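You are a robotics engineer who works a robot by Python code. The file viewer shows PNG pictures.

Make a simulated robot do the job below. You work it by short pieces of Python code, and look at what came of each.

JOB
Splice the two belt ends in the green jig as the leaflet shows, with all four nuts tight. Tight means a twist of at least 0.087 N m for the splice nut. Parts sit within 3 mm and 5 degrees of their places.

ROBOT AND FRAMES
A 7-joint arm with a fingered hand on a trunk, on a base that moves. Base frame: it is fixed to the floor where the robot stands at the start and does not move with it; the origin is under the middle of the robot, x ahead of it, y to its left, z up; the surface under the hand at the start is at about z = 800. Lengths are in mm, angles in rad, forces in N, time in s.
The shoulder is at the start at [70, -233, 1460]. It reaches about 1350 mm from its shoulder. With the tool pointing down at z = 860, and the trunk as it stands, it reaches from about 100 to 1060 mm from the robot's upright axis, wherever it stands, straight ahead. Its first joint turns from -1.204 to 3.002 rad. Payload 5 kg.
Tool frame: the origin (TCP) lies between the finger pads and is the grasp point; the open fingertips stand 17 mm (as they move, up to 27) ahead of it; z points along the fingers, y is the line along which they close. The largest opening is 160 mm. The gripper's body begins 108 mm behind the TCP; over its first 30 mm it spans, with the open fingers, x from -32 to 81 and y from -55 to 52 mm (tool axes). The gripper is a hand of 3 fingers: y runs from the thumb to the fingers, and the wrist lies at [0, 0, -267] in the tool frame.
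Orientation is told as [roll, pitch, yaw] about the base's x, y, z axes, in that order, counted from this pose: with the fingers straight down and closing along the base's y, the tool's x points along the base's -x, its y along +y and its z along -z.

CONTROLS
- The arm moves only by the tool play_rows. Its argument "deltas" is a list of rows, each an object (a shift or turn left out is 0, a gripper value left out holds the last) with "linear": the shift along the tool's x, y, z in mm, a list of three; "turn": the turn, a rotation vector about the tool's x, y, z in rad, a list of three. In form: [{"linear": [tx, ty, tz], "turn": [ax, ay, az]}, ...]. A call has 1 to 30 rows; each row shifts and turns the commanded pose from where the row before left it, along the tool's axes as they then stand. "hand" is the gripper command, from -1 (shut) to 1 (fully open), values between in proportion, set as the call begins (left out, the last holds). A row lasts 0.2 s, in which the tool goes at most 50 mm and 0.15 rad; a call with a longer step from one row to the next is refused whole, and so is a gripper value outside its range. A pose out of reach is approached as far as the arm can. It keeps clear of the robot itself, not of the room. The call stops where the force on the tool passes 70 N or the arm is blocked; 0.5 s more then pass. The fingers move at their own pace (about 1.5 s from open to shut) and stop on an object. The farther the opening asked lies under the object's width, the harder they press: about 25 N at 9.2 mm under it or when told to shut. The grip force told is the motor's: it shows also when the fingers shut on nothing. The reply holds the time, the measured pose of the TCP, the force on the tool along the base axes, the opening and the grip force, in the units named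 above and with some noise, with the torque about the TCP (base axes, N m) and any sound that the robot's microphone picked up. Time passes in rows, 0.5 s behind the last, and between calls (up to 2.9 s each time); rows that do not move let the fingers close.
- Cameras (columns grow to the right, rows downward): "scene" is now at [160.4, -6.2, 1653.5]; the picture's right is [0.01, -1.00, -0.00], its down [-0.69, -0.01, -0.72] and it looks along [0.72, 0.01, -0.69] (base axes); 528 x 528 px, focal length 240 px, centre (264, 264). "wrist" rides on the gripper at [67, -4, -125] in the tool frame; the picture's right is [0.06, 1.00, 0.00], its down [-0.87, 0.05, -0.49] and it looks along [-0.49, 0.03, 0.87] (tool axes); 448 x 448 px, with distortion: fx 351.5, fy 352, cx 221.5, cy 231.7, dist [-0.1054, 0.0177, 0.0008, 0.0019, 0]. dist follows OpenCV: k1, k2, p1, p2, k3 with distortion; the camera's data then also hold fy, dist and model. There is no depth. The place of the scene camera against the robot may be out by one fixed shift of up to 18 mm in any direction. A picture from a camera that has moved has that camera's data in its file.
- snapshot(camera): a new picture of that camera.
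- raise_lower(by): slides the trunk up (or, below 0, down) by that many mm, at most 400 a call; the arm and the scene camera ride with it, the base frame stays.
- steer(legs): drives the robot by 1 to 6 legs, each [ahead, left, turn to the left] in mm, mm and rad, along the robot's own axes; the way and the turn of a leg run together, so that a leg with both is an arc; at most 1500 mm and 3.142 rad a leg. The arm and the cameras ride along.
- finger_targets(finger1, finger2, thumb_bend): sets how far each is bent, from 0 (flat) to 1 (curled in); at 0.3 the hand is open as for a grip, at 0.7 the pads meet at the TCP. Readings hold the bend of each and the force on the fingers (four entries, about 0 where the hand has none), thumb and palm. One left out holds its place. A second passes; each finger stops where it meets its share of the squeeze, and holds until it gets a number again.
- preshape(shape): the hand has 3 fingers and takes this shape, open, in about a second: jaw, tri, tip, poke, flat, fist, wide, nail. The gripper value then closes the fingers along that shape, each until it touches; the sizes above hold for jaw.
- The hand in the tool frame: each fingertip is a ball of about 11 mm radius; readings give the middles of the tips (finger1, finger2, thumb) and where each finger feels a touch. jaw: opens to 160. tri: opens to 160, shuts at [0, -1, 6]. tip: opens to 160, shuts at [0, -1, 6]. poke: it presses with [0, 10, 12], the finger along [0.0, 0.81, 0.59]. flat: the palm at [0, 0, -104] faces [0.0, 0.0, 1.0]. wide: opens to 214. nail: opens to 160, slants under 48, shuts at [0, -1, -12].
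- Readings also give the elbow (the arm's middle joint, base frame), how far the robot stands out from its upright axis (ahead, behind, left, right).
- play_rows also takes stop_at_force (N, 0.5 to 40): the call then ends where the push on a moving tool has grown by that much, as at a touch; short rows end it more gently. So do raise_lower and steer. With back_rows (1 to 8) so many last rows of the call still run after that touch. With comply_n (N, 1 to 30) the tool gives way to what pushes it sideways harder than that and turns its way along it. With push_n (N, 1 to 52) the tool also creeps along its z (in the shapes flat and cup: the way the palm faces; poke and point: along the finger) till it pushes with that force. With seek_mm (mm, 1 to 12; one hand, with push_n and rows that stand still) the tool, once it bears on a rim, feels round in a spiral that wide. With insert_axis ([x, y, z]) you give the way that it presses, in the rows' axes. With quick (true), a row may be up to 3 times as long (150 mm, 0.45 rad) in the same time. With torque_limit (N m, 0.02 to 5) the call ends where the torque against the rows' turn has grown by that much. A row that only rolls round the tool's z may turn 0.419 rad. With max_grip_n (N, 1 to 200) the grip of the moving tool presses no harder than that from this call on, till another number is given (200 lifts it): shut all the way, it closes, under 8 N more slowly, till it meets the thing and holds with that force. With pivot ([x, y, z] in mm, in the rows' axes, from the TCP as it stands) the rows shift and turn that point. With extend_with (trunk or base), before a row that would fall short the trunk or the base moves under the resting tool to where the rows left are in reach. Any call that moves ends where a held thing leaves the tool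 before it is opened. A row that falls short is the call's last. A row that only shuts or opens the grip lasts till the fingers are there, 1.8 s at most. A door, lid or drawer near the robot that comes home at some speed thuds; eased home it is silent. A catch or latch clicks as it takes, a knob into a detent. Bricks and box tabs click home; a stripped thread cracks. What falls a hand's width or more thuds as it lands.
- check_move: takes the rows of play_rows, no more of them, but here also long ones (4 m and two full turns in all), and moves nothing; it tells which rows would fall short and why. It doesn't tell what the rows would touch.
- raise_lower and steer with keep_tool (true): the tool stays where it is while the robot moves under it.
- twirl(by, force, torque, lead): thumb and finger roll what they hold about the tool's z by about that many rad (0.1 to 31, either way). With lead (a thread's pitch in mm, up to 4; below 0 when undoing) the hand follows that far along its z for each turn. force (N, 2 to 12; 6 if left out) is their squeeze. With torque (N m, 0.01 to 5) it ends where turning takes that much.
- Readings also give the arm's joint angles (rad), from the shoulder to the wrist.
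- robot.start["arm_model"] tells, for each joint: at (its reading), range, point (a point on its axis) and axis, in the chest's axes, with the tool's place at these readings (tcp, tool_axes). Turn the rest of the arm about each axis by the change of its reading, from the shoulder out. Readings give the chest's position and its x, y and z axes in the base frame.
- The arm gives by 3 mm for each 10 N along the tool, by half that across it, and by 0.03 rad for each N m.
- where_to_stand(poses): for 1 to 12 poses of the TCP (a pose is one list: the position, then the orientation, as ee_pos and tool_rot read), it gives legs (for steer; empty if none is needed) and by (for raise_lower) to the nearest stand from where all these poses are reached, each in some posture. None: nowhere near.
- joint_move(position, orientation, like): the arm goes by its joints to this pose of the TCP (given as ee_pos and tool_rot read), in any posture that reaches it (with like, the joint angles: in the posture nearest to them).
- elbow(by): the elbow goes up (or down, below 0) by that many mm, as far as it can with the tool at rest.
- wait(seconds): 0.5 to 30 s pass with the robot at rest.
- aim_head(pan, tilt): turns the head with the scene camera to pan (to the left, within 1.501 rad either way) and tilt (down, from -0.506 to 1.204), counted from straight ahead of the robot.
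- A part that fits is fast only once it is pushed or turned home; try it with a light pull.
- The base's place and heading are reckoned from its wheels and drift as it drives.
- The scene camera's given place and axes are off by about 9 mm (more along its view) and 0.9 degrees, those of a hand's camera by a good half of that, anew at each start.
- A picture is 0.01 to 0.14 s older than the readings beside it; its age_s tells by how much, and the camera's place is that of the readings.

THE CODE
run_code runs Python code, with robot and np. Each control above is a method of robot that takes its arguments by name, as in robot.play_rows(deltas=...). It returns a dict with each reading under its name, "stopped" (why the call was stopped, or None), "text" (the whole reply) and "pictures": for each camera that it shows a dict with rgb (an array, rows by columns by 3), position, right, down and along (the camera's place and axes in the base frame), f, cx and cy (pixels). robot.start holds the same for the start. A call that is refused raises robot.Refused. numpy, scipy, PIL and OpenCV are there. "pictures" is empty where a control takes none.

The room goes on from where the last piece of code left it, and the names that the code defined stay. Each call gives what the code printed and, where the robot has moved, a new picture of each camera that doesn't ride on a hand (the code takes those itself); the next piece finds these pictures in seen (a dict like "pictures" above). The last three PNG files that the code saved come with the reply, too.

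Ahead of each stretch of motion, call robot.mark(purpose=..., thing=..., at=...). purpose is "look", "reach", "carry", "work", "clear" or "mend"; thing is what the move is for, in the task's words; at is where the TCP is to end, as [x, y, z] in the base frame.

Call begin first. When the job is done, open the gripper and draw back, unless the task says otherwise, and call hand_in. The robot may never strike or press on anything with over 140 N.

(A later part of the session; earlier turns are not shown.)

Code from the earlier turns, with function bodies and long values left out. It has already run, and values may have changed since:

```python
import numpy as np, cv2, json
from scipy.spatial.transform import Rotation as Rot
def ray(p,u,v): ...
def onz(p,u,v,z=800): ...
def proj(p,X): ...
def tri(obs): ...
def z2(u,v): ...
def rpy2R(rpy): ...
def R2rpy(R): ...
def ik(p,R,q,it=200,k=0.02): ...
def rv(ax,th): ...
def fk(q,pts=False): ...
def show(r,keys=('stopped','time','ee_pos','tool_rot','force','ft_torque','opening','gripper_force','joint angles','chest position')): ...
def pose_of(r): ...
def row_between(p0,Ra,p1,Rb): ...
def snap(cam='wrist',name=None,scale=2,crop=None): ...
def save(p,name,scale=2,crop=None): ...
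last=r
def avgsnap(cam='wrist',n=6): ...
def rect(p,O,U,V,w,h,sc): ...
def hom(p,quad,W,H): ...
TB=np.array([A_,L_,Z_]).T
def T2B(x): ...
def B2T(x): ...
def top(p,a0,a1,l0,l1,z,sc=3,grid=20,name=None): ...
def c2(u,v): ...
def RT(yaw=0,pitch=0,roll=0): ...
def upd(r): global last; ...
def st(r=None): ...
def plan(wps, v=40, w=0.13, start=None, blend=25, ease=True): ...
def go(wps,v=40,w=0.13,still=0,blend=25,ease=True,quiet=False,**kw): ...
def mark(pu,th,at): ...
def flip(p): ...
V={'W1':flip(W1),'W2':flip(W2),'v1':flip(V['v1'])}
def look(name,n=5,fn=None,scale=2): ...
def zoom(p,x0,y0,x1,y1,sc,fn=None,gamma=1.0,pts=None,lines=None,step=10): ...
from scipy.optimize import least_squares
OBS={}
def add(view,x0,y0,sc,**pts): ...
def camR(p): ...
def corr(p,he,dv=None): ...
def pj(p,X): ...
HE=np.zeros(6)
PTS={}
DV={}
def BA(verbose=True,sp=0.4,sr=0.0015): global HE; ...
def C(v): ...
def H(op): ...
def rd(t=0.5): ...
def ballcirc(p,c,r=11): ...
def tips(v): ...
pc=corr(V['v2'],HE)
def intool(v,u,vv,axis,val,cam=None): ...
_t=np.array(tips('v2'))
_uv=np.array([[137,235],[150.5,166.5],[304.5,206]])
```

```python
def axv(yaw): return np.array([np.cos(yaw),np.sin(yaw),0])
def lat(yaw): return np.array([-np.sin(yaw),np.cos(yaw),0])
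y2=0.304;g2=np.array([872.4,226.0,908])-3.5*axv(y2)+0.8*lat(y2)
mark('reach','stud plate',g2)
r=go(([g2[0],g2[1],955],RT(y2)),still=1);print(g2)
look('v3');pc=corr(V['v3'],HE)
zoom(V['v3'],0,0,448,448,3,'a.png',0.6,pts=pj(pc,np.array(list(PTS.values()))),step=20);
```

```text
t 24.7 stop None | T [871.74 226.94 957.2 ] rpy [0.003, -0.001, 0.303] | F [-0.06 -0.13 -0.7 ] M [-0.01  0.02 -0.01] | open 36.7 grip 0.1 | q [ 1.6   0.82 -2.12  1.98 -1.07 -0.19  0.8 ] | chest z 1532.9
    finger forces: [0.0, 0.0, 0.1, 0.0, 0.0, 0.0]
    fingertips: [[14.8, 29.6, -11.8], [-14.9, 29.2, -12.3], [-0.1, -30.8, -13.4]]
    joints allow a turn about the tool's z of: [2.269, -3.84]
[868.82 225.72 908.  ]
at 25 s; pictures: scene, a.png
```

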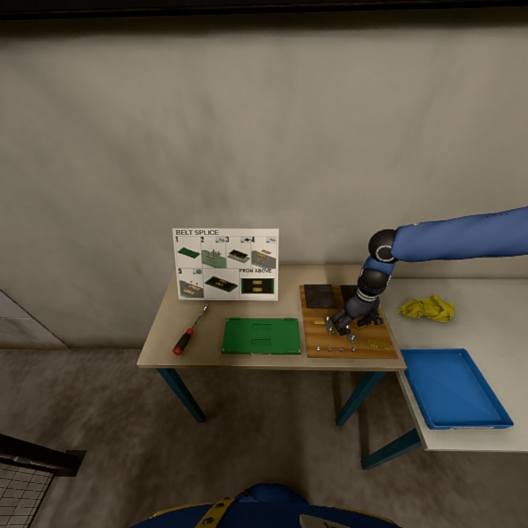

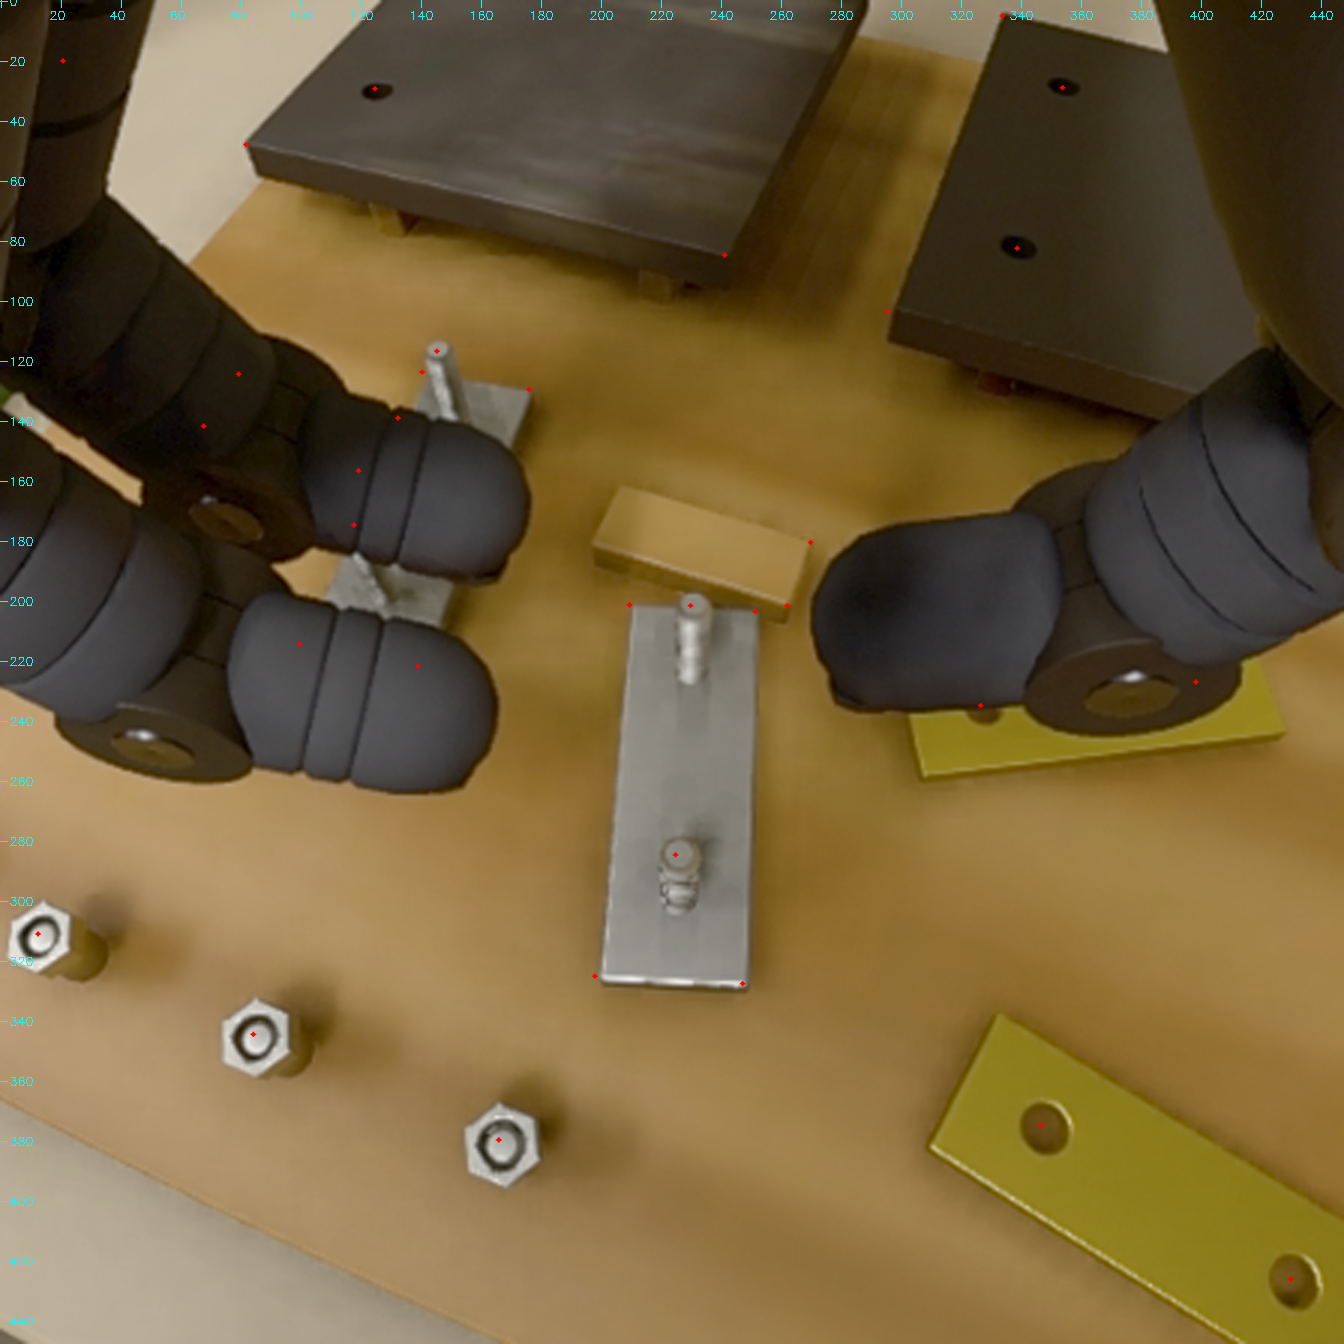

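```python
add('v3',0,0,3,b1h2=(377,91),b2h1=(1064,87),b2h2=(1018,247),b1FL=(247,143),b1FR=(726,256),b2FL=(892,309),g2a=(1047,1128),g2b=(1295,1281),n2=(40,936),n3=(256,1038),n4=(502,1145),s1Bt=(438,351),s2Bt=(695,605),s2Ft=(680,854),p2FL=(601,979),p2FR=(748,985),p2BL=(630,605),p2BR=(759,609),p1BR=(533,390),k2FR=(786,604),k2BR=(808,542))
for k in [('W1','p2FL'),('W1','p2FR'),('W1','p1FL'),('W1','p1FR'),('W1','k1FR')]: OBS.pop(k,None)
BA(verbose=('p1','p2','s','n','k','bd'));print()
rd();print(B2T(V['v3']['position']),B2T(snap()['position']))
```

```text
W1 dv [1.38 4.79 1.2 ] [ 2.9  2.8 -0.4] rms 0.23 []
W2 dv [-0.09 -0.36  0.03] [-1.   0.4  1.2] rms 0.15 []
v1 dv [ 0.13 -0.09 -0.02] [-0.   0.1  0.3] rms 0.19 []
v2 dv [-0.03  0.18  0.18] [-0.5 -0.3 -0.8] rms 0.17 []
v3 dv [-0.01  0.25 -0.2 ] [ 0.5 -0.3 -1. ] rms 0.23 [('k2BR', [0.9, -0.1])]
HE [1.47 0.94 1.19] [-6.84  5.97  0.73] sd [0.58 0.5  1.11] [2.91 2.77 2.85]
bdFL [783.51 386.04 906.72]; k1BL [924.7  347.83 913.26]; k1BR [925.97 309.18 912.72]; k1FL [910.58 348.25 911.43]; k1FR [909.15 308.19 915.34]; k2BR [924.41 219.49 915.35]; k2FR [910.22 219.49 914.38]; n1 [807.82 347.19 921.44]; n2 [808.16 307.67 921.44]; n3 [808.3  268.15 921.24]; n4 [808.61 228.59 921.07]; p1BL [938.09 309.57 914.3 ]; p1BR [943.73 286.86 911.32]; p1FL [870.65 300.12 916.18]; p1FR [874.97 277.46 913.56]; p2BL [901.   246.96 912.38]; p2BR [908.86 224.52 911.49]; p2FL [836.37 225.93 911.21]; p2FR [843.6  204.05 911.27]; s1Bt [928.44 296.6  933.9 ]; s1Ft [887.02 290.84 934.14]; s2Bt [892.6  231.53 933.88]; s2Ft [852.98 219.09 933.38]; sB [921.41 414.6  916.28]; sF [802.39 413.68 917.14]; 
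t 25.2 stop None | T [871.66 226.59 957.1 ] rpy [0.003, -0.001, 0.301] | F [0.32 0.01 0.4 ] M [ 0.   -0.03  0.  ] | open 36.7 grip 0.1 | q [ 1.6   0.82 -2.12  1.98 -1.07 -0.19  0.8 ] | chest z 1532.9
    mean force: [-0.16, 0.25, 0.4]
    finger forces: [0.0, 0.0, 0.1, 0.0, 0.1, 0.0]
    fingertips: [[14.8, 29.6, -11.8], [-14.9, 29.2, -12.3], [-0.1, -30.8, -13.4]]
[ 808.15  203.97 1081.  ] [ 808.04  203.71 1081.  ]
at 25 s; pictures: scene
```

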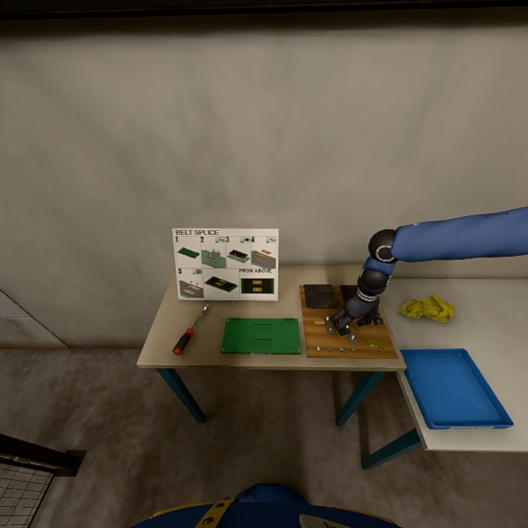

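```python
c2=(B2T(PTS['s2Bt'])+B2T(PTS['s2Ft']))/2;g2=c2-3.5*axv(y2)+0.7*lat(y2);print(g2)
r=go([([g2[0],g2[1],942],RT(y2)),([g2[0],g2[1],918],RT(y2))],v=12,blend=6,still=1)
look('v4');pc=corr(V['v4'],HE)
zoom(V['v4'],0,60,448,360,3,'a.png',0.6,pts=pj(pc,np.array(list(PTS.values()))),step=20);
```

```text
[869.24 224.93 933.63]
t 26.7 stop None | T [867.47 224.37 917.7 ] rpy [0.003, -0.001, 0.301] | F [0.  0.  0.7] M [-0.02 -0.04 -0.01] | open 36.7 grip 0.1 | q [ 1.54  0.82 -2.13  1.94 -1.03 -0.22  0.77] | chest z 1532.9
    finger forces: [0.0, 0.0, 0.1, 0.1, 0.0, 0.1]
    fingertips: [[14.8, 29.6, -11.8], [-14.9, 29.2, -12.3], [-0.1, -30.8, -13.4]]
    joints allow a turn about the tool's z of: [2.269, -3.84]
at 27 s; pictures: scene, a.png
```

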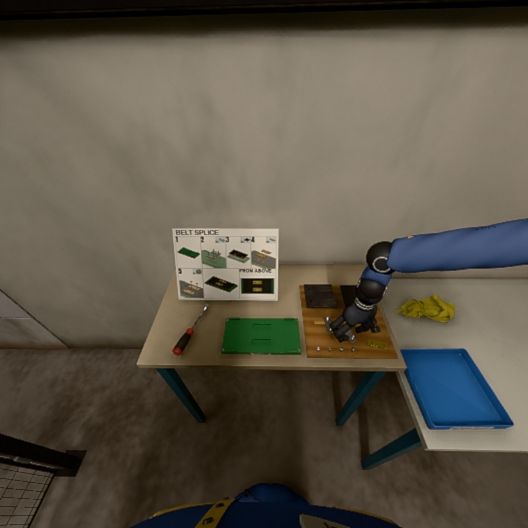

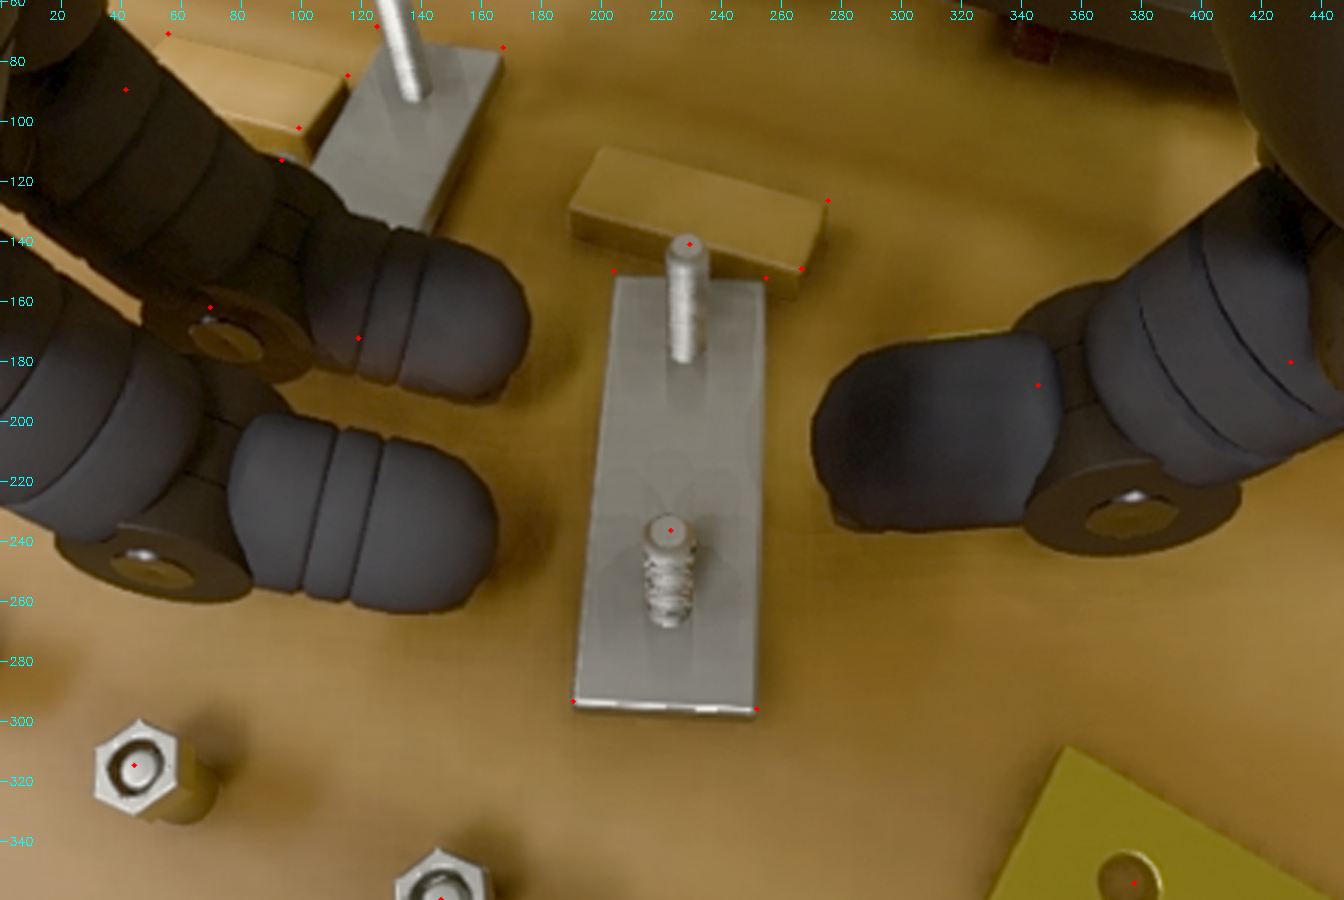

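```python
CMD=pose_of(last)
def sync(): 
    global CMD; CMD=pose_of(last)
def go(wps,v=40,w=0.13,still=0,blend=25,ease=True,quiet=False,**kw):
    global CMD
    if isinstance(wps,tuple): wps=[wps]
    rows=plan(wps,v,w,start=CMD,blend=blend,ease=ease)+[{'linear':[0,0,0]}]*still
    while rows:
        r=upd(robot.play_rows(deltas=rows[:30],**kw));rows=rows[30:]
        if r['stopped']:break
    if r['stopped'] or 'push_n' in kw or 'comply_n' in kw: sync()
    else: CMD=(T2B(wps[-1][0]),wps[-1][1])
    if not quiet: st(r)
    return r
def hold(n=1,**kw):
    r=upd(robot.play_rows(deltas=[{'linear':[0,0,0]}]*n,**kw))
    if r['stopped'] or 'push_n' in kw or 'comply_n' in kw: sync()
    st(r);return r
def here(): return B2T(last['ee_pos'])
def cmdT(): return B2T(CMD[0])
r=go(([868.5,224.7,902],RT(y2)),v=2,ease=False,stop_at_force=3)
look('v5');zoom(V['v5'],0,60,448,360,3,'a.png',0.6,step=20);
```

```text
t 28.9 stop stopped in row 8: the force on the tool changed by as much as was asked; the commanded pose now lies on the row's line, as far along as the tool got | T [869.97 225.95 905.4 ] rpy [-0.003, 0.002, 0.311] | F [-1.08  0.02  1.5 ] M [0.   0.02 0.02] | open 35.9 grip 0.1 | q [ 1.52  0.8  -2.13  1.92 -1.02 -0.23  0.76] | chest z 1532.9
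    finger forces: [0.9, 0.9, 0.0, 0.1, 0.0, 0.0]
    fingertips: [[14.7, 27.7, -12.0], [-14.1, 27.7, -11.9], [-0.1, -30.8, -13.4]]
    touch: [[14.4, 22.6, -1.5], [-15.7, 21.5, -0.7], -]
    joints allow a turn about the tool's z of: [2.269, -3.84]
    stopped in row 8: the force on the tool changed by as much as was asked; the commanded pose now lies on the row's line, as far along as the tool got
at 29 s; pictures: scene, a.png
```

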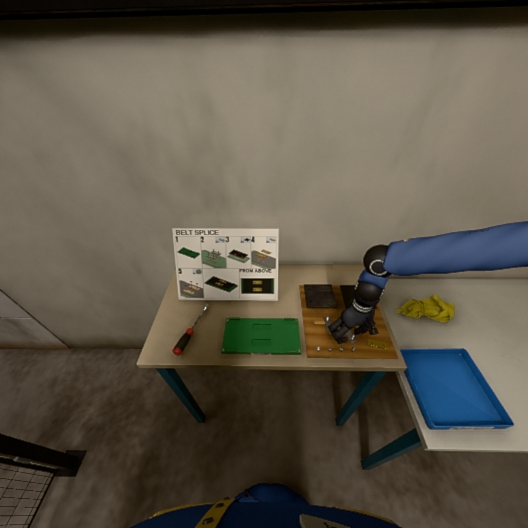

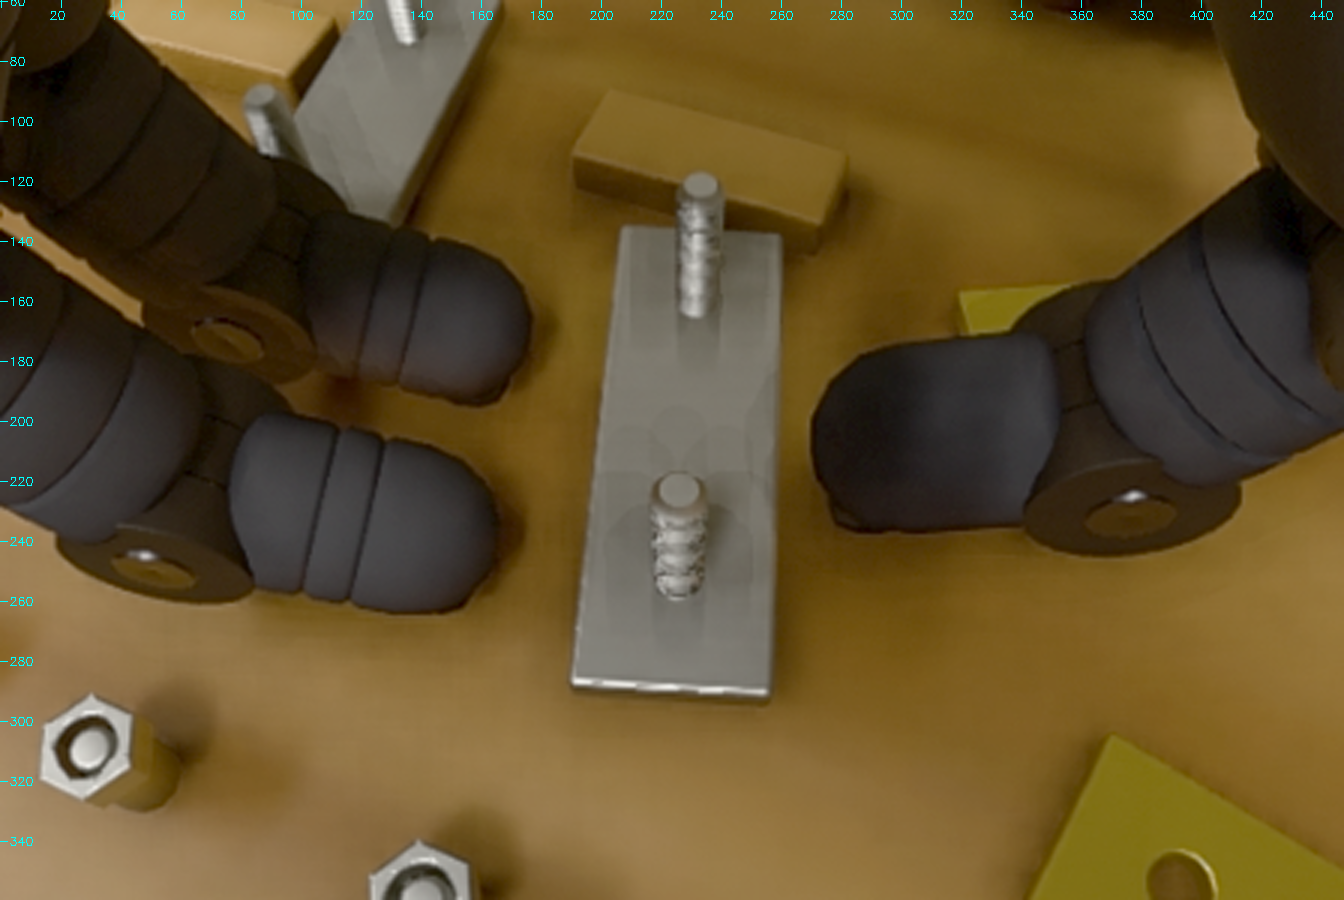

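```python
r=hold(1,hand=-1,max_grip_n=6,push_n=3)
look('v6');zoom(V['v6'],0,60,448,360,3,'a.png',0.6,step=20);
```

```text
t 30.4 stop None | T [868.19 226.14 904.5 ] rpy [-0.005, 0.0, 0.311] | F [ 0.41 -0.81  3.9 ] M [-0.02 -0.03  0.  ] | open 17.3 grip 4.7 | q [ 1.52  0.8  -2.13  1.92 -1.02 -0.23  0.76] | chest z 1532.9
    finger forces: [1.8, 1.8, 0.0, 0.0, 5.3, 0.1]
    fingertips: [[15.3, 17.6, -12.3], [-15.0, 17.8, -12.7], [-0.2, -22.7, -13.3]]
    touch: [[14.2, 10.3, -6.8], [-15.3, 9.9, -6.9], [-0.9, -14.1, -4.9]]
    joints allow a turn about the tool's z of: [2.269, -3.84]
at 30 s; pictures: scene, a.png
```

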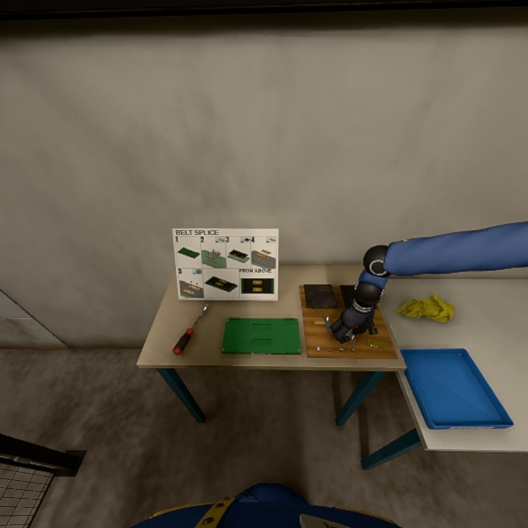

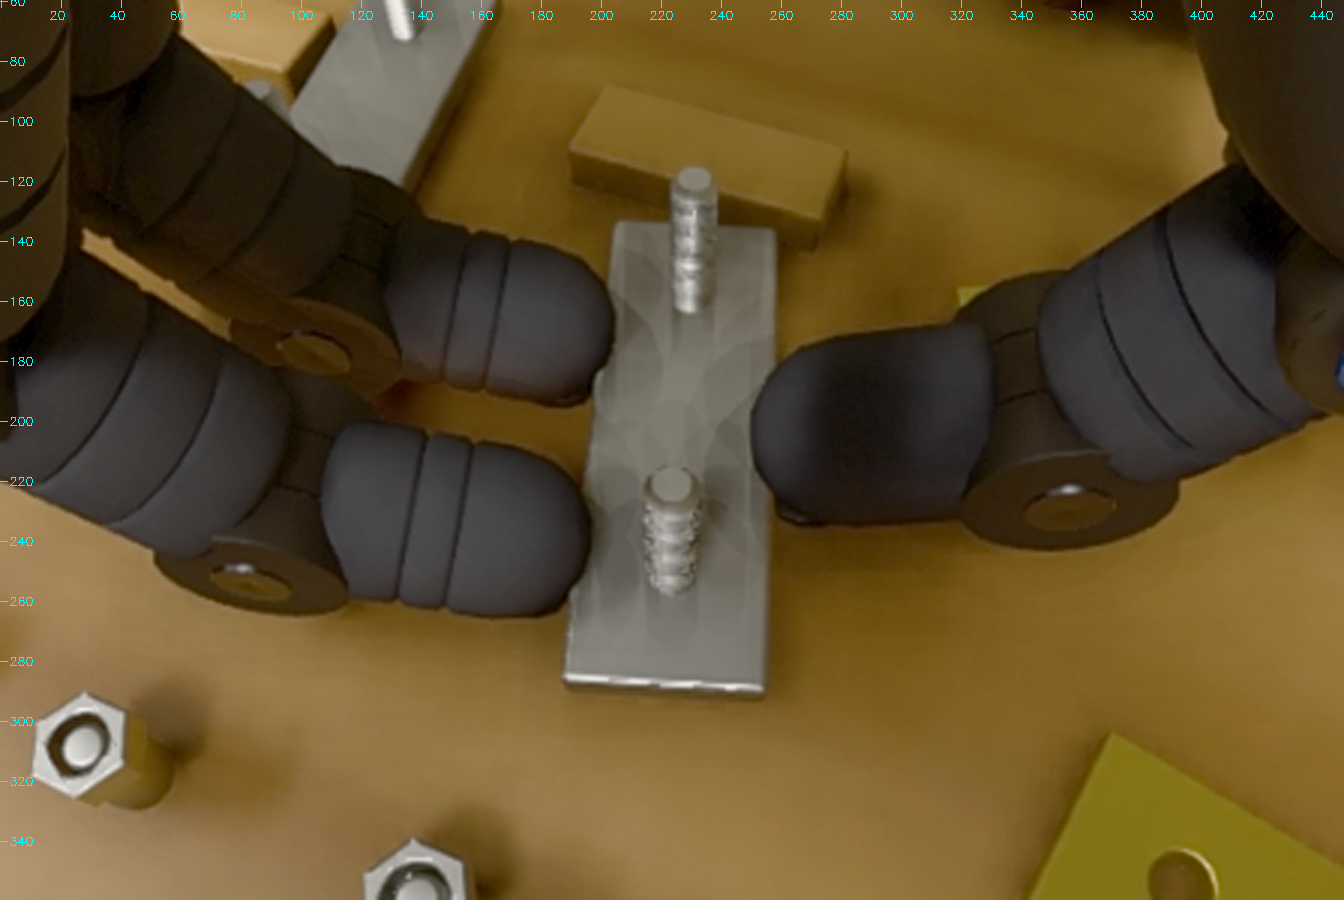

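```python
mark('carry','stud plate',[892,545,917])
p=here()
r=go(([p[0],p[1],945],RT(y2)),v=8,still=1)
look('v7');zoom(V['v7'],0,60,448,360,3,'a.png',0.6,step=20);
```

```text
t 32.1 stop None | T [867.83 227.39 942.3 ] rpy [-0.002, 0.003, 0.302] | F [-0.05  0.41 -0.9 ] M [ 0.03  0.   -0.01] | open 15.2 grip 6.1 | q [ 1.57  0.82 -2.1   1.97 -1.08 -0.21  0.79] | chest z 1532.9
    finger forces: [2.3, 2.2, 0.0, 0.0, 4.3, 0.0]
    fingertips: [[15.3, 17.6, -12.3], [-15.0, 17.8, -12.7], [-0.4, -21.5, -12.6]]
    touch: [[14.8, 10.2, -3.2], [-14.7, 10.7, -1.9], [-0.5, -13.9, -1.5]]
    joints allow a turn about the tool's z of: [2.269, -3.84]
at 32 s; pictures: scene, a.png
```

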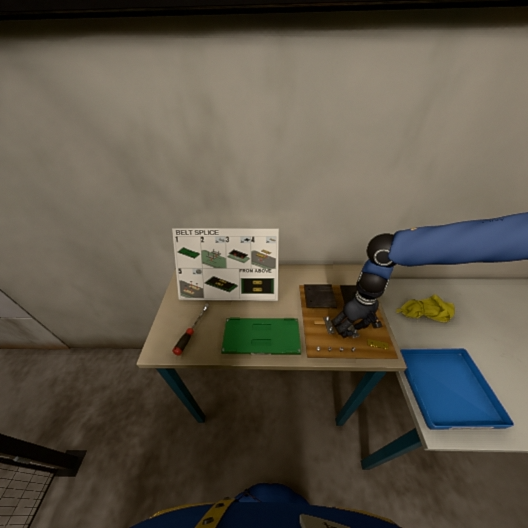

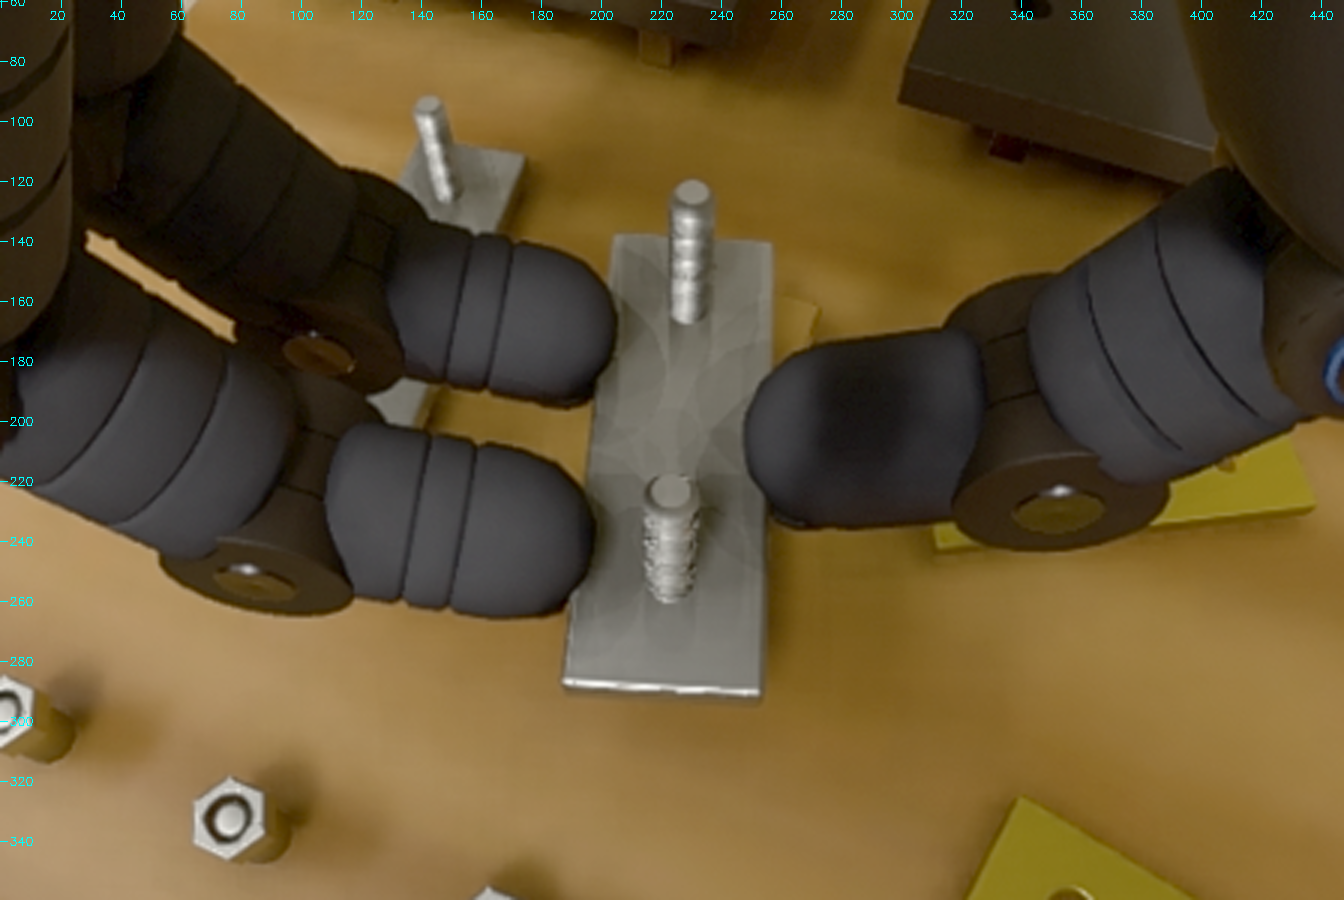

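```python
Y90=np.pi/2
r=go([([870,250,968],RT(0.45)),([878,410,975],RT(Y90))],v=30,w=0.12,still=1)
look('v8');pc=corr(V['v8'],HE)
zoom(V['v8'],0,0,448,448,3,'a.png',0.6,pts=pj(pc,np.array(list(PTS.values()))),step=20);
```

```text
t 35.2 stop None | T [879.06 411.02 975.8 ] rpy [0.004, -0.008, 1.564] | F [0.71 0.38 0.  ] M [0.01 0.   0.02] | open 15.2 grip 6.3 | q [ 1.62  0.49 -2.12  1.94 -1.06 -0.14 -0.16] | chest z 1540.4
    finger forces: [2.3, 2.3, 0.0, 0.0, 4.4, 0.0]
    fingertips: [[15.3, 17.6, -12.3], [-15.0, 17.8, -12.7], [-0.4, -21.5, -12.6]]
    touch: [[15.2, 10.1, -2.0], [-14.9, 9.8, -1.5], [0.0, -13.8, -1.8]]
    joints allow a turn about the tool's z of: [3.142, -2.967]
at 35 s; pictures: scene, a.png
```

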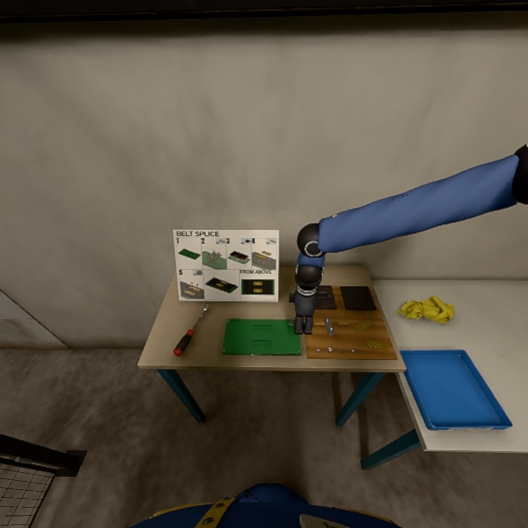

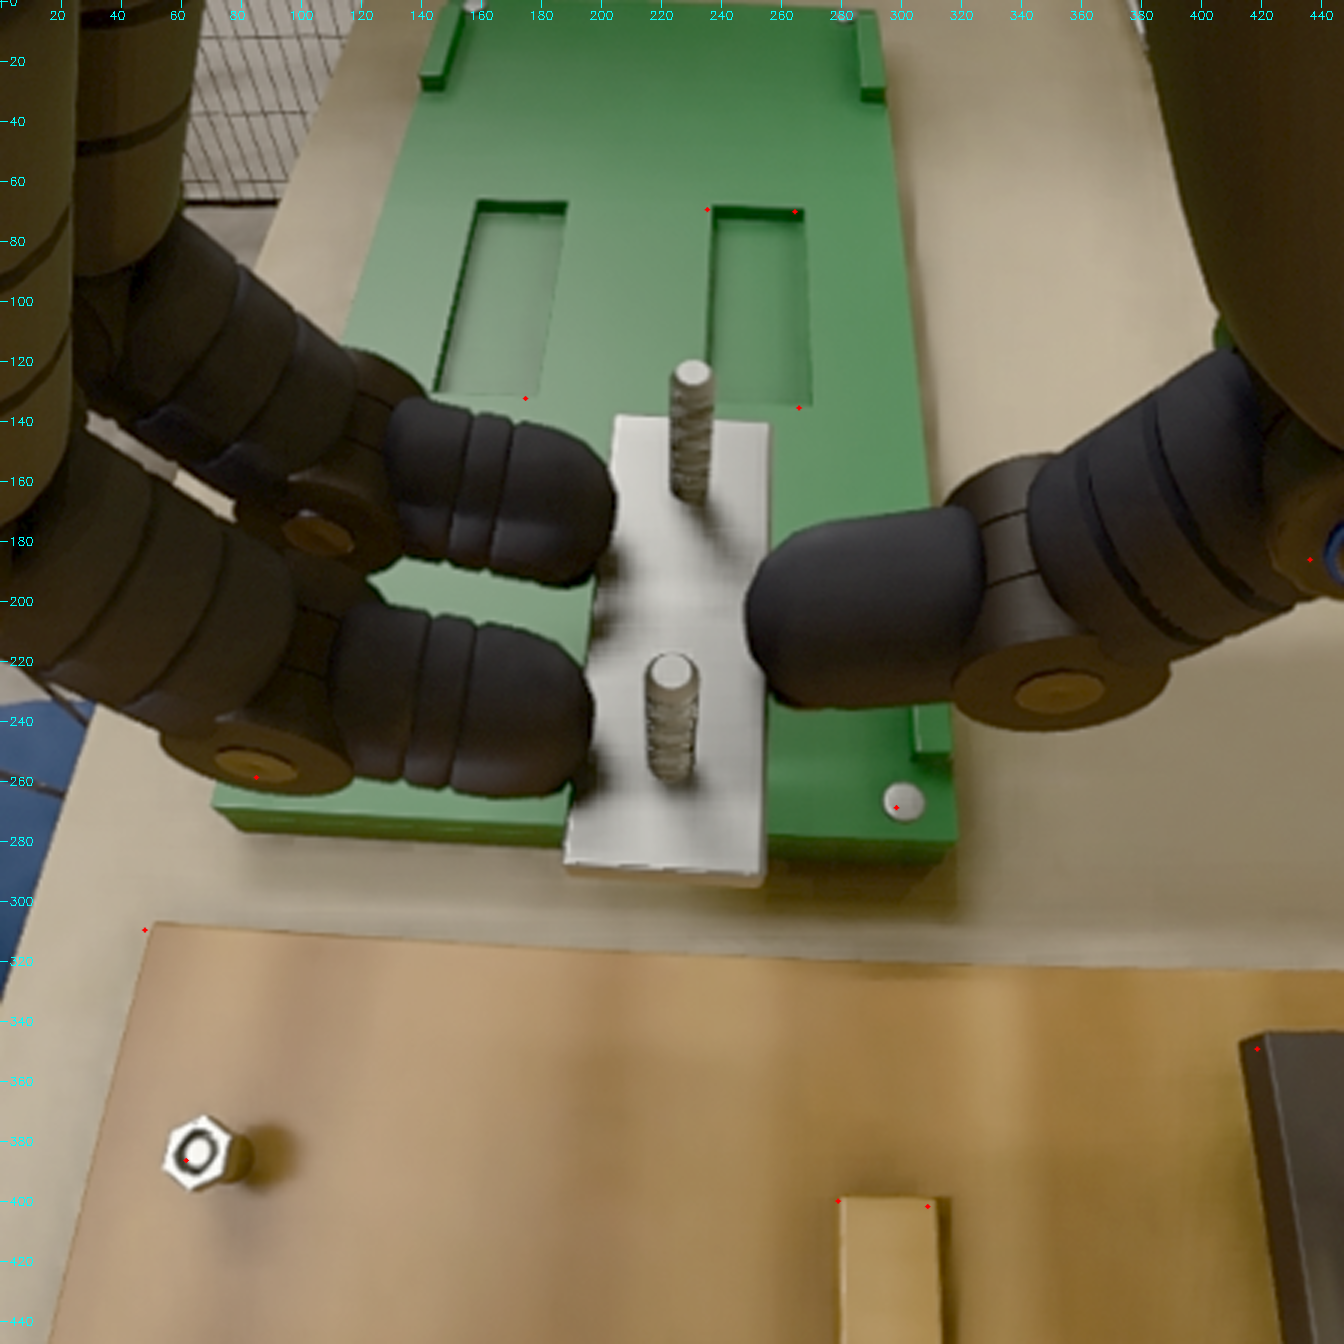

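```python
add('v8',0,0,3,pBBL=(804,208),pBFL=(712,205),pBBR=(813,405),pFBL=(568,201),pFFL=(476,199),pFBR=(538,394),pFFR=(432,393),sB=(904,801),bdFL=(154,921),n1=(197,1153),b1FL=(1266,1032),k1FL=(840,1197),k1BL=(936,1197))
add('v4',0,60,3,s2Bt=(687,245),s2Ft=(670,531),p2FL=(573,705),p2FR=(756,712),p2BL=(616,276),p2BR=(765,281),n3=(137,768),k2BR=(828,204),k2FR=(799,270),p1BR=(504,53))
add('v5',0,60,3,s2Bt=(701,185),s2Ft=(679,490),p2FL=(571,682),p2FR=(771,691),p2BL=(622,225),p2BR=(782,234),n3=(88,746),k2BR=(849,155),k2FR=(819,225),s1Ft=(262,95))
BA(verbose=('p','s','n','k','bd'));print()
def fit_held(v,model,uv,x0=None,cam=None,prior=None):
    # pose of a held thing in the tool frame; model in tool-like axes
    p=cam or corr(V[v],HE);P0,R=pose_of(V[v]['reading']);model=np.array(model,float);uv=np.array(uv,float)
    x0=np.zeros(6) if x0 is None else np.array(x0,float)
    def f(x):
        X=(Rot.from_rotvec(x[3:]).apply(model)+x[:3])@R.T+P0
        e=(pj(p,X)-uv).ravel()/0.3
        return e if prior is None else np.r_[e,(x-x0)/np.array(prior)]
    so=least_squares(f,x0);print('held',so.x[:3],np.round(so.x[3:],4).tolist(),'res',so.fun[:2*len(uv)]*0.3);return so.x
def zp(x0,y0,sc,pts): return [[x0+(x+.5)/sc-.5,y0+(y+.5)/sc-.5] for x,y in pts]
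d=lambda a,b:np.linalg.norm(PTS[a]-PTS[b])
print(d('s2Bt','s2Ft'),d('p2FL','p2FR'),d('p2BL','p2BR'),d('p2FL','p2BL'),d('p2FR','p2BR'))
```

```text
W1 dv [0.38 4.82 2.15] [ 0.3  3.  -1.6] rms 0.27 [('k1FL', [-0.0, -0.9])]
W2 dv [-0.12 -0.38  0.11] [-0.8 -0.1  0.7] rms 0.18 []
v1 dv [0.05 0.01 0.17] [0.5 0.1 0.7] rms 0.22 []
v2 dv [0.26 0.32 0.11] [ 0.1 -0.1 -0.5] rms 0.18 []
v3 dv [ 0.31  0.46 -0.64] [-0.4  0.1 -1.1] rms 0.27 [('k2BR', [1.1, 0.1])]
v4 dv [ 0.33  0.03 -0.09] [ 1.1 -0.3 -0.5] rms 0.22 []
v5 dv [-0.87 -0.25  0.33] [-0.3 -0.6  0.3] rms 0.19 []
v8 dv [-0.15 -0.26 -0.11] [-0.8  0.1  0.2] rms 0.14 []
HE [1.   1.02 1.45] [-6.29  6.03  2.33] sd [0.46 0.42 0.82] [2.03 2.32 2.27]
bdFL [783.73 387.67 905.39]; k1BL [925.54 348.92 912.13]; k1BR [926.63 310.1  911.74]; k1FL [910.03 348.53 912.56]; k1FR [909.76 309.13 914.37]; k2BR [925.33 219.98 913.52]; k2FR [910.82 220.21 912.95]; n1 [808.19 348.3  920.27]; n2 [808.47 308.73 920.15]; n3 [808.55 269.04 919.83]; n4 [808.82 229.34 919.86]; p1BL [938.79 310.48 913.33]; p1BR [944.97 287.78 909.3 ]; p1FL [871.18 301.08 914.96]; p1FR [875.49 278.33 912.32]; p2BL [901.98 247.53 910.37]; p2BR [909.48 225.16 910.04]; p2FL [836.67 226.63 909.7 ]; p2FR [843.89 204.68 909.96]; pBBL [905.88 583.18 914.22]; pBBR [906.9  513.26 913.64]; pBFL [881.34 582.36 914.61]; pFBL [842.48 582.96 914.09]; pFBR [842.92 512.78 914.1 ]; pFFL [817.89 581.4  915.12]; s1Bt [929.31 297.5  932.55]; s1Ft [887.51 291.7  933.31]; s2Bt [892.89 232.27 933.25]; s2Ft [853.31 219.8  932.59]; sB [922.47 416.03 914.86]; sF [802.83 415.27 915.77]; 
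41.502232048018406 23.106506903897557 23.596004518494755 68.57985021231714 68.70870949492402
at 35 s; pictures: none, as the robot has not moved
```

```python
SP=[[-20.75,0,-22.9],[20.75,0,-22.9],[-34.3,11.65,0],[-34.3,-11.65,0],[34.3,11.65,0],[34.3,-11.65,0]]
hp=fit_held('v8',SP,zp(0,0,3,[(693,372),(672,671),(615,414),(772,423),(564,862),(765,871)]))
def tool_for(hp,posT,Robj):
    Rt=Robj@Rot.from_rotvec(hp[3:]).as_matrix().T
    return B2T(T2B(posT)-Rt@hp[:3]),Rt
PB=np.array([893.8,547.9,914.2]);JY=0.006
tp,Rt=tool_for(hp,PB+[0,0,22],RT(Y90-JY));print(tp,R2rpy(TB.T@Rt))
r=go([(tp+[0,-25,22],Rt),(tp,Rt)],v=30,blend=15,still=1)
look('v9');pc=corr(V['v9'],HE)
zoom(V['v9'],100,80,340,340,5,'a.png',0.6,pts=pj(pc,np.array(list(PTS.values()))),step=20);
```

```text
held [-4.56 -1.96 -3.36] [-0.0049, 0.0138, -0.0007] res [-0.23  0.55  0.15 -0.4   0.04 -0.08  0.01 -0.42  0.05 -0.26 -0.04  0.59]
[891.83 543.4  932.76] [-0.   -0.01  1.56]
t 37.1 stop None | T [893.98 543.68 932.4 ] rpy [-0.003, -0.015, 1.563] | F [ 0.76 -0.03 -0.7 ] M [-0.01 -0.    0.  ] | open 14.7 grip 5.8 | q [ 1.53  0.26 -2.06  1.77 -1.07 -0.14 -0.08] | chest z 1536.9
    finger forces: [2.4, 2.6, 0.1, 0.0, 5.0, 0.1]
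    fingertips: [[15.0, 17.2, -10.8], [-15.0, 17.8, -12.7], [-0.4, -21.5, -12.6]]
    touch: [[14.7, 9.7, -1.6], [-15.3, 9.7, -2.2], [-0.8, -14.1, -2.4]]
    joints allow a turn about the tool's z of: [3.142, -3.142]
Traceback (most recent call last):
  File "code29", line 11, in <module>
    zoom(V['v9'],100,80,340,340,5,'a.png',0.6,pts=pj(pc,np.array(list(PTS.values()))),step=20);
    ~~~~^^^^^^^^^^^^^^^^^^^^^^^^^^^^^^^^^^^^^^^^^^^^^^^^^^^^^^^^^^^^^^^^^^^^^^^^^^^^^^^^^^^^^^
  File "code14", line 21, in zoom
    for u,v in (pts if pts is not None else []): cv2.circle(im,f(u,v),2*16,(255,0,0),-1,cv2.LINE_AA,4)
                                                 ~~~~~~~~~~^^^^^^^^^^^^^^^^^^^^^^^^^^^^^^^^^^^^^^^^^^^
cv2.error: OpenCV(4.12.0) :-1: error: (-5:Bad argument) in function 'circle'
> Overload resolution failed:
>  - Can't parse 'center'. Sequence item with index 0 has a wrong type
>  - Can't parse 'center'. Sequence item with index 0 has a wrong type
at 37 s; pictures: scene
```

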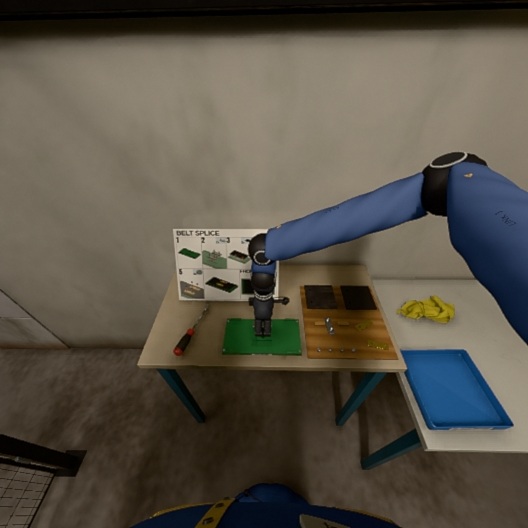

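```python
def vis(pc,X=None):
    X=np.array(list(PTS.values())) if X is None else np.atleast_2d(X)
    Cc=(X-pc['position'])@np.array([pc['right'],pc['down'],pc['along']]).T
    ok=(Cc[:,2]>20)&(np.abs(Cc[:,:2]/Cc[:,2:]).max(1)<0.8)
    return pj(pc,X[ok]) if ok.any() else []
def rectT(c,da,dl,yaw=0):
    return np.array([T2B(np.array(c)+i*da/2*axv(yaw)+j*dl/2*lat(yaw)) for i,j in[(-1,-1),(-1,1),(1,1),(1,-1),(-1,-1)]])
zoom(V['v9'],20,100,340,350,4,'a.png',0.7,pts=vis(pc),step=20);
zoom(V['v9'],160,250,290,340,10,'b.png',0.7,step=10);
```

```text
at 37 s; pictures: a.png, b.png
```

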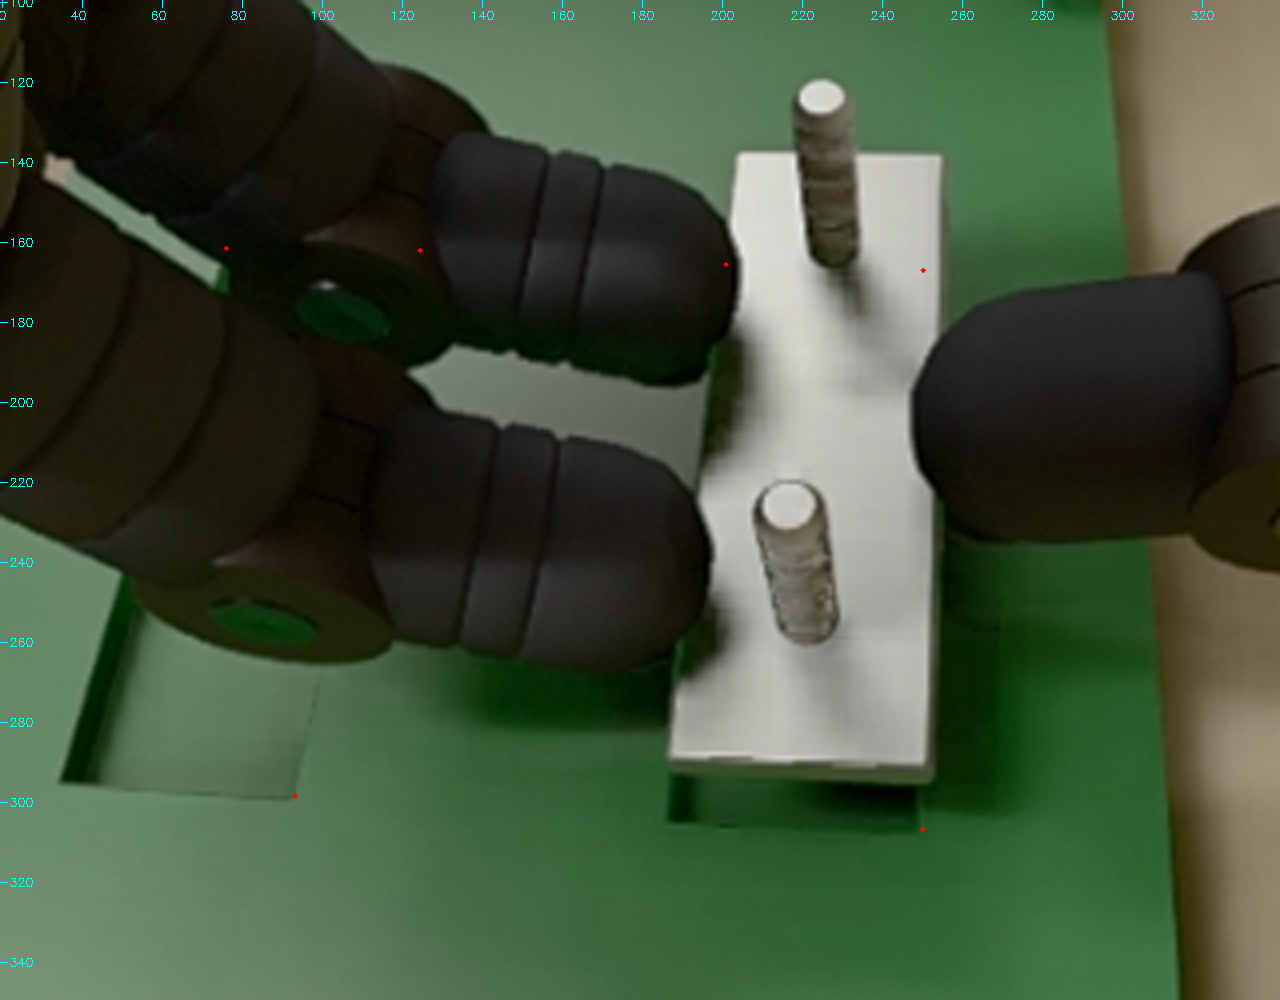

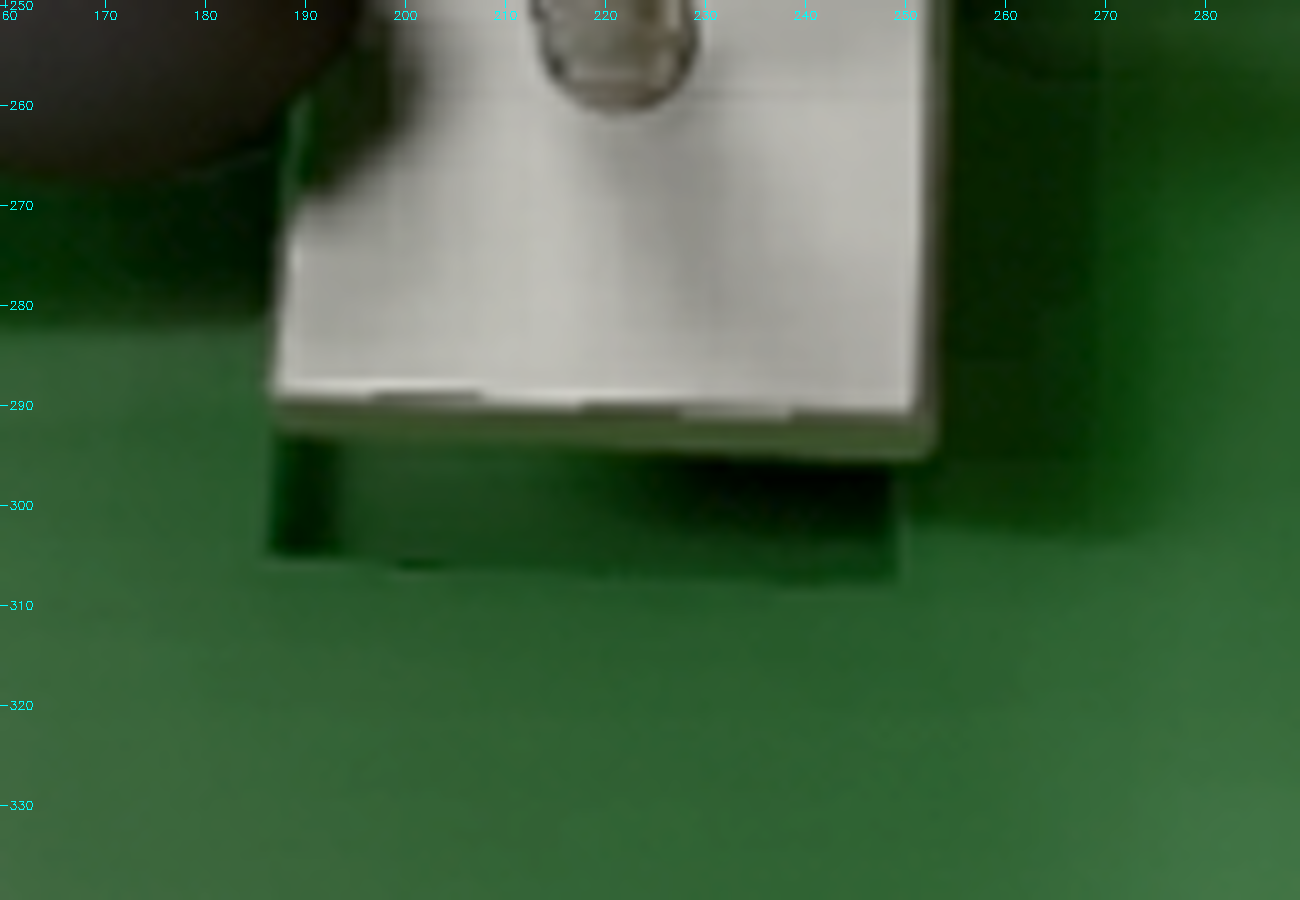

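```python
add('v9',20,100,4,pFFR=(59,782),pFBR=(296,800))
add('v9',160,250,10,pBFR=(265,558),pBBR=(900,586))
BA(verbose=('pB','pF'));print()
hp=fit_held('v9',SP,zp(20,100,4,[(821,96),(789,504),(737,152),(944,155),(667,758),(929,767)]))
pb=np.mean([B2T(PTS[k]) for k in('pBBL','pBBR','pBFL','pBFR')],0);print(pb)
def held_world(v,hp):
    P0,R=pose_of(V[v]['reading']);dv=DV.get(v,np.zeros(6));Rd=Rot.from_rotvec(dv[3:]).as_matrix();c=np.array(V[v]['position'])
    X=c+dv[:3]+Rd@(P0+R@hp[:3]-c);Ro=Rd@R@Rot.from_rotvec(hp[3:]).as_matrix()
    return B2T(X),R2rpy(TB.T@Ro)
print(held_world('v9',hp),cmdT(),here())
```

```text
W1 dv [0.08 5.37 1.89] [-0.1  2.4 -1.9] rms 0.27 [('k1FL', [-0.0, -0.9])]
W2 dv [-0.05 -0.36  0.08] [-1.1 -0.5  0.6] rms 0.18 []
v1 dv [0.07 0.   0.09] [0.6 0.2 0.6] rms 0.21 []
v2 dv [0.3  0.27 0.11] [ 0.1 -0.1 -0.5] rms 0.18 []
v3 dv [ 0.3   0.47 -0.62] [-0.3  0.1 -1.1] rms 0.27 [('k2BR', [1.1, 0.1])]
v4 dv [ 0.35  0.05 -0.07] [ 1.1 -0.3 -0.6] rms 0.22 []
v5 dv [-0.84 -0.23  0.36] [-0.3 -0.7  0.2] rms 0.19 []
v8 dv [-0.19 -0.38 -0.06] [-1.1  0.3  0.4] rms 0.18 []
v9 dv [0.07 0.06 0.05] [ 0.2 -0.3 -0.1] rms 0.15 []
HE [1.06 1.06 1.02] [-5.55  6.71  3.15] sd [0.43 0.41 0.81] [1.93 1.99 1.93]
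pBBL [906.07 582.5  915.04]; pBBR [906.89 512.47 914.67]; pBFL [881.56 581.72 915.4 ]; pBFR [881.5  512.09 915.42]; pFBL [842.75 582.42 914.83]; pFBR [843.32 512.38 914.53]; pFFL [818.18 580.9  915.84]; pFFR [817.82 512.35 914.25]; 
held [-3.17 -0.99 -3.94] [0.0595, -0.0113, 0.0036] res [ 0.01  0.68 -0.09 -0.11 -0.49 -0.09  0.42 -0.25 -0.5  -0.42  0.64  0.17]
[894.01 547.2  915.13]
(array([895.09, 546.86, 936.45]), array([-0.06, -0.03,  1.56])) [891.83 543.4  932.76] [893.98 543.68 932.4 ]
at 37 s; pictures: none, as the robot has not moved
```

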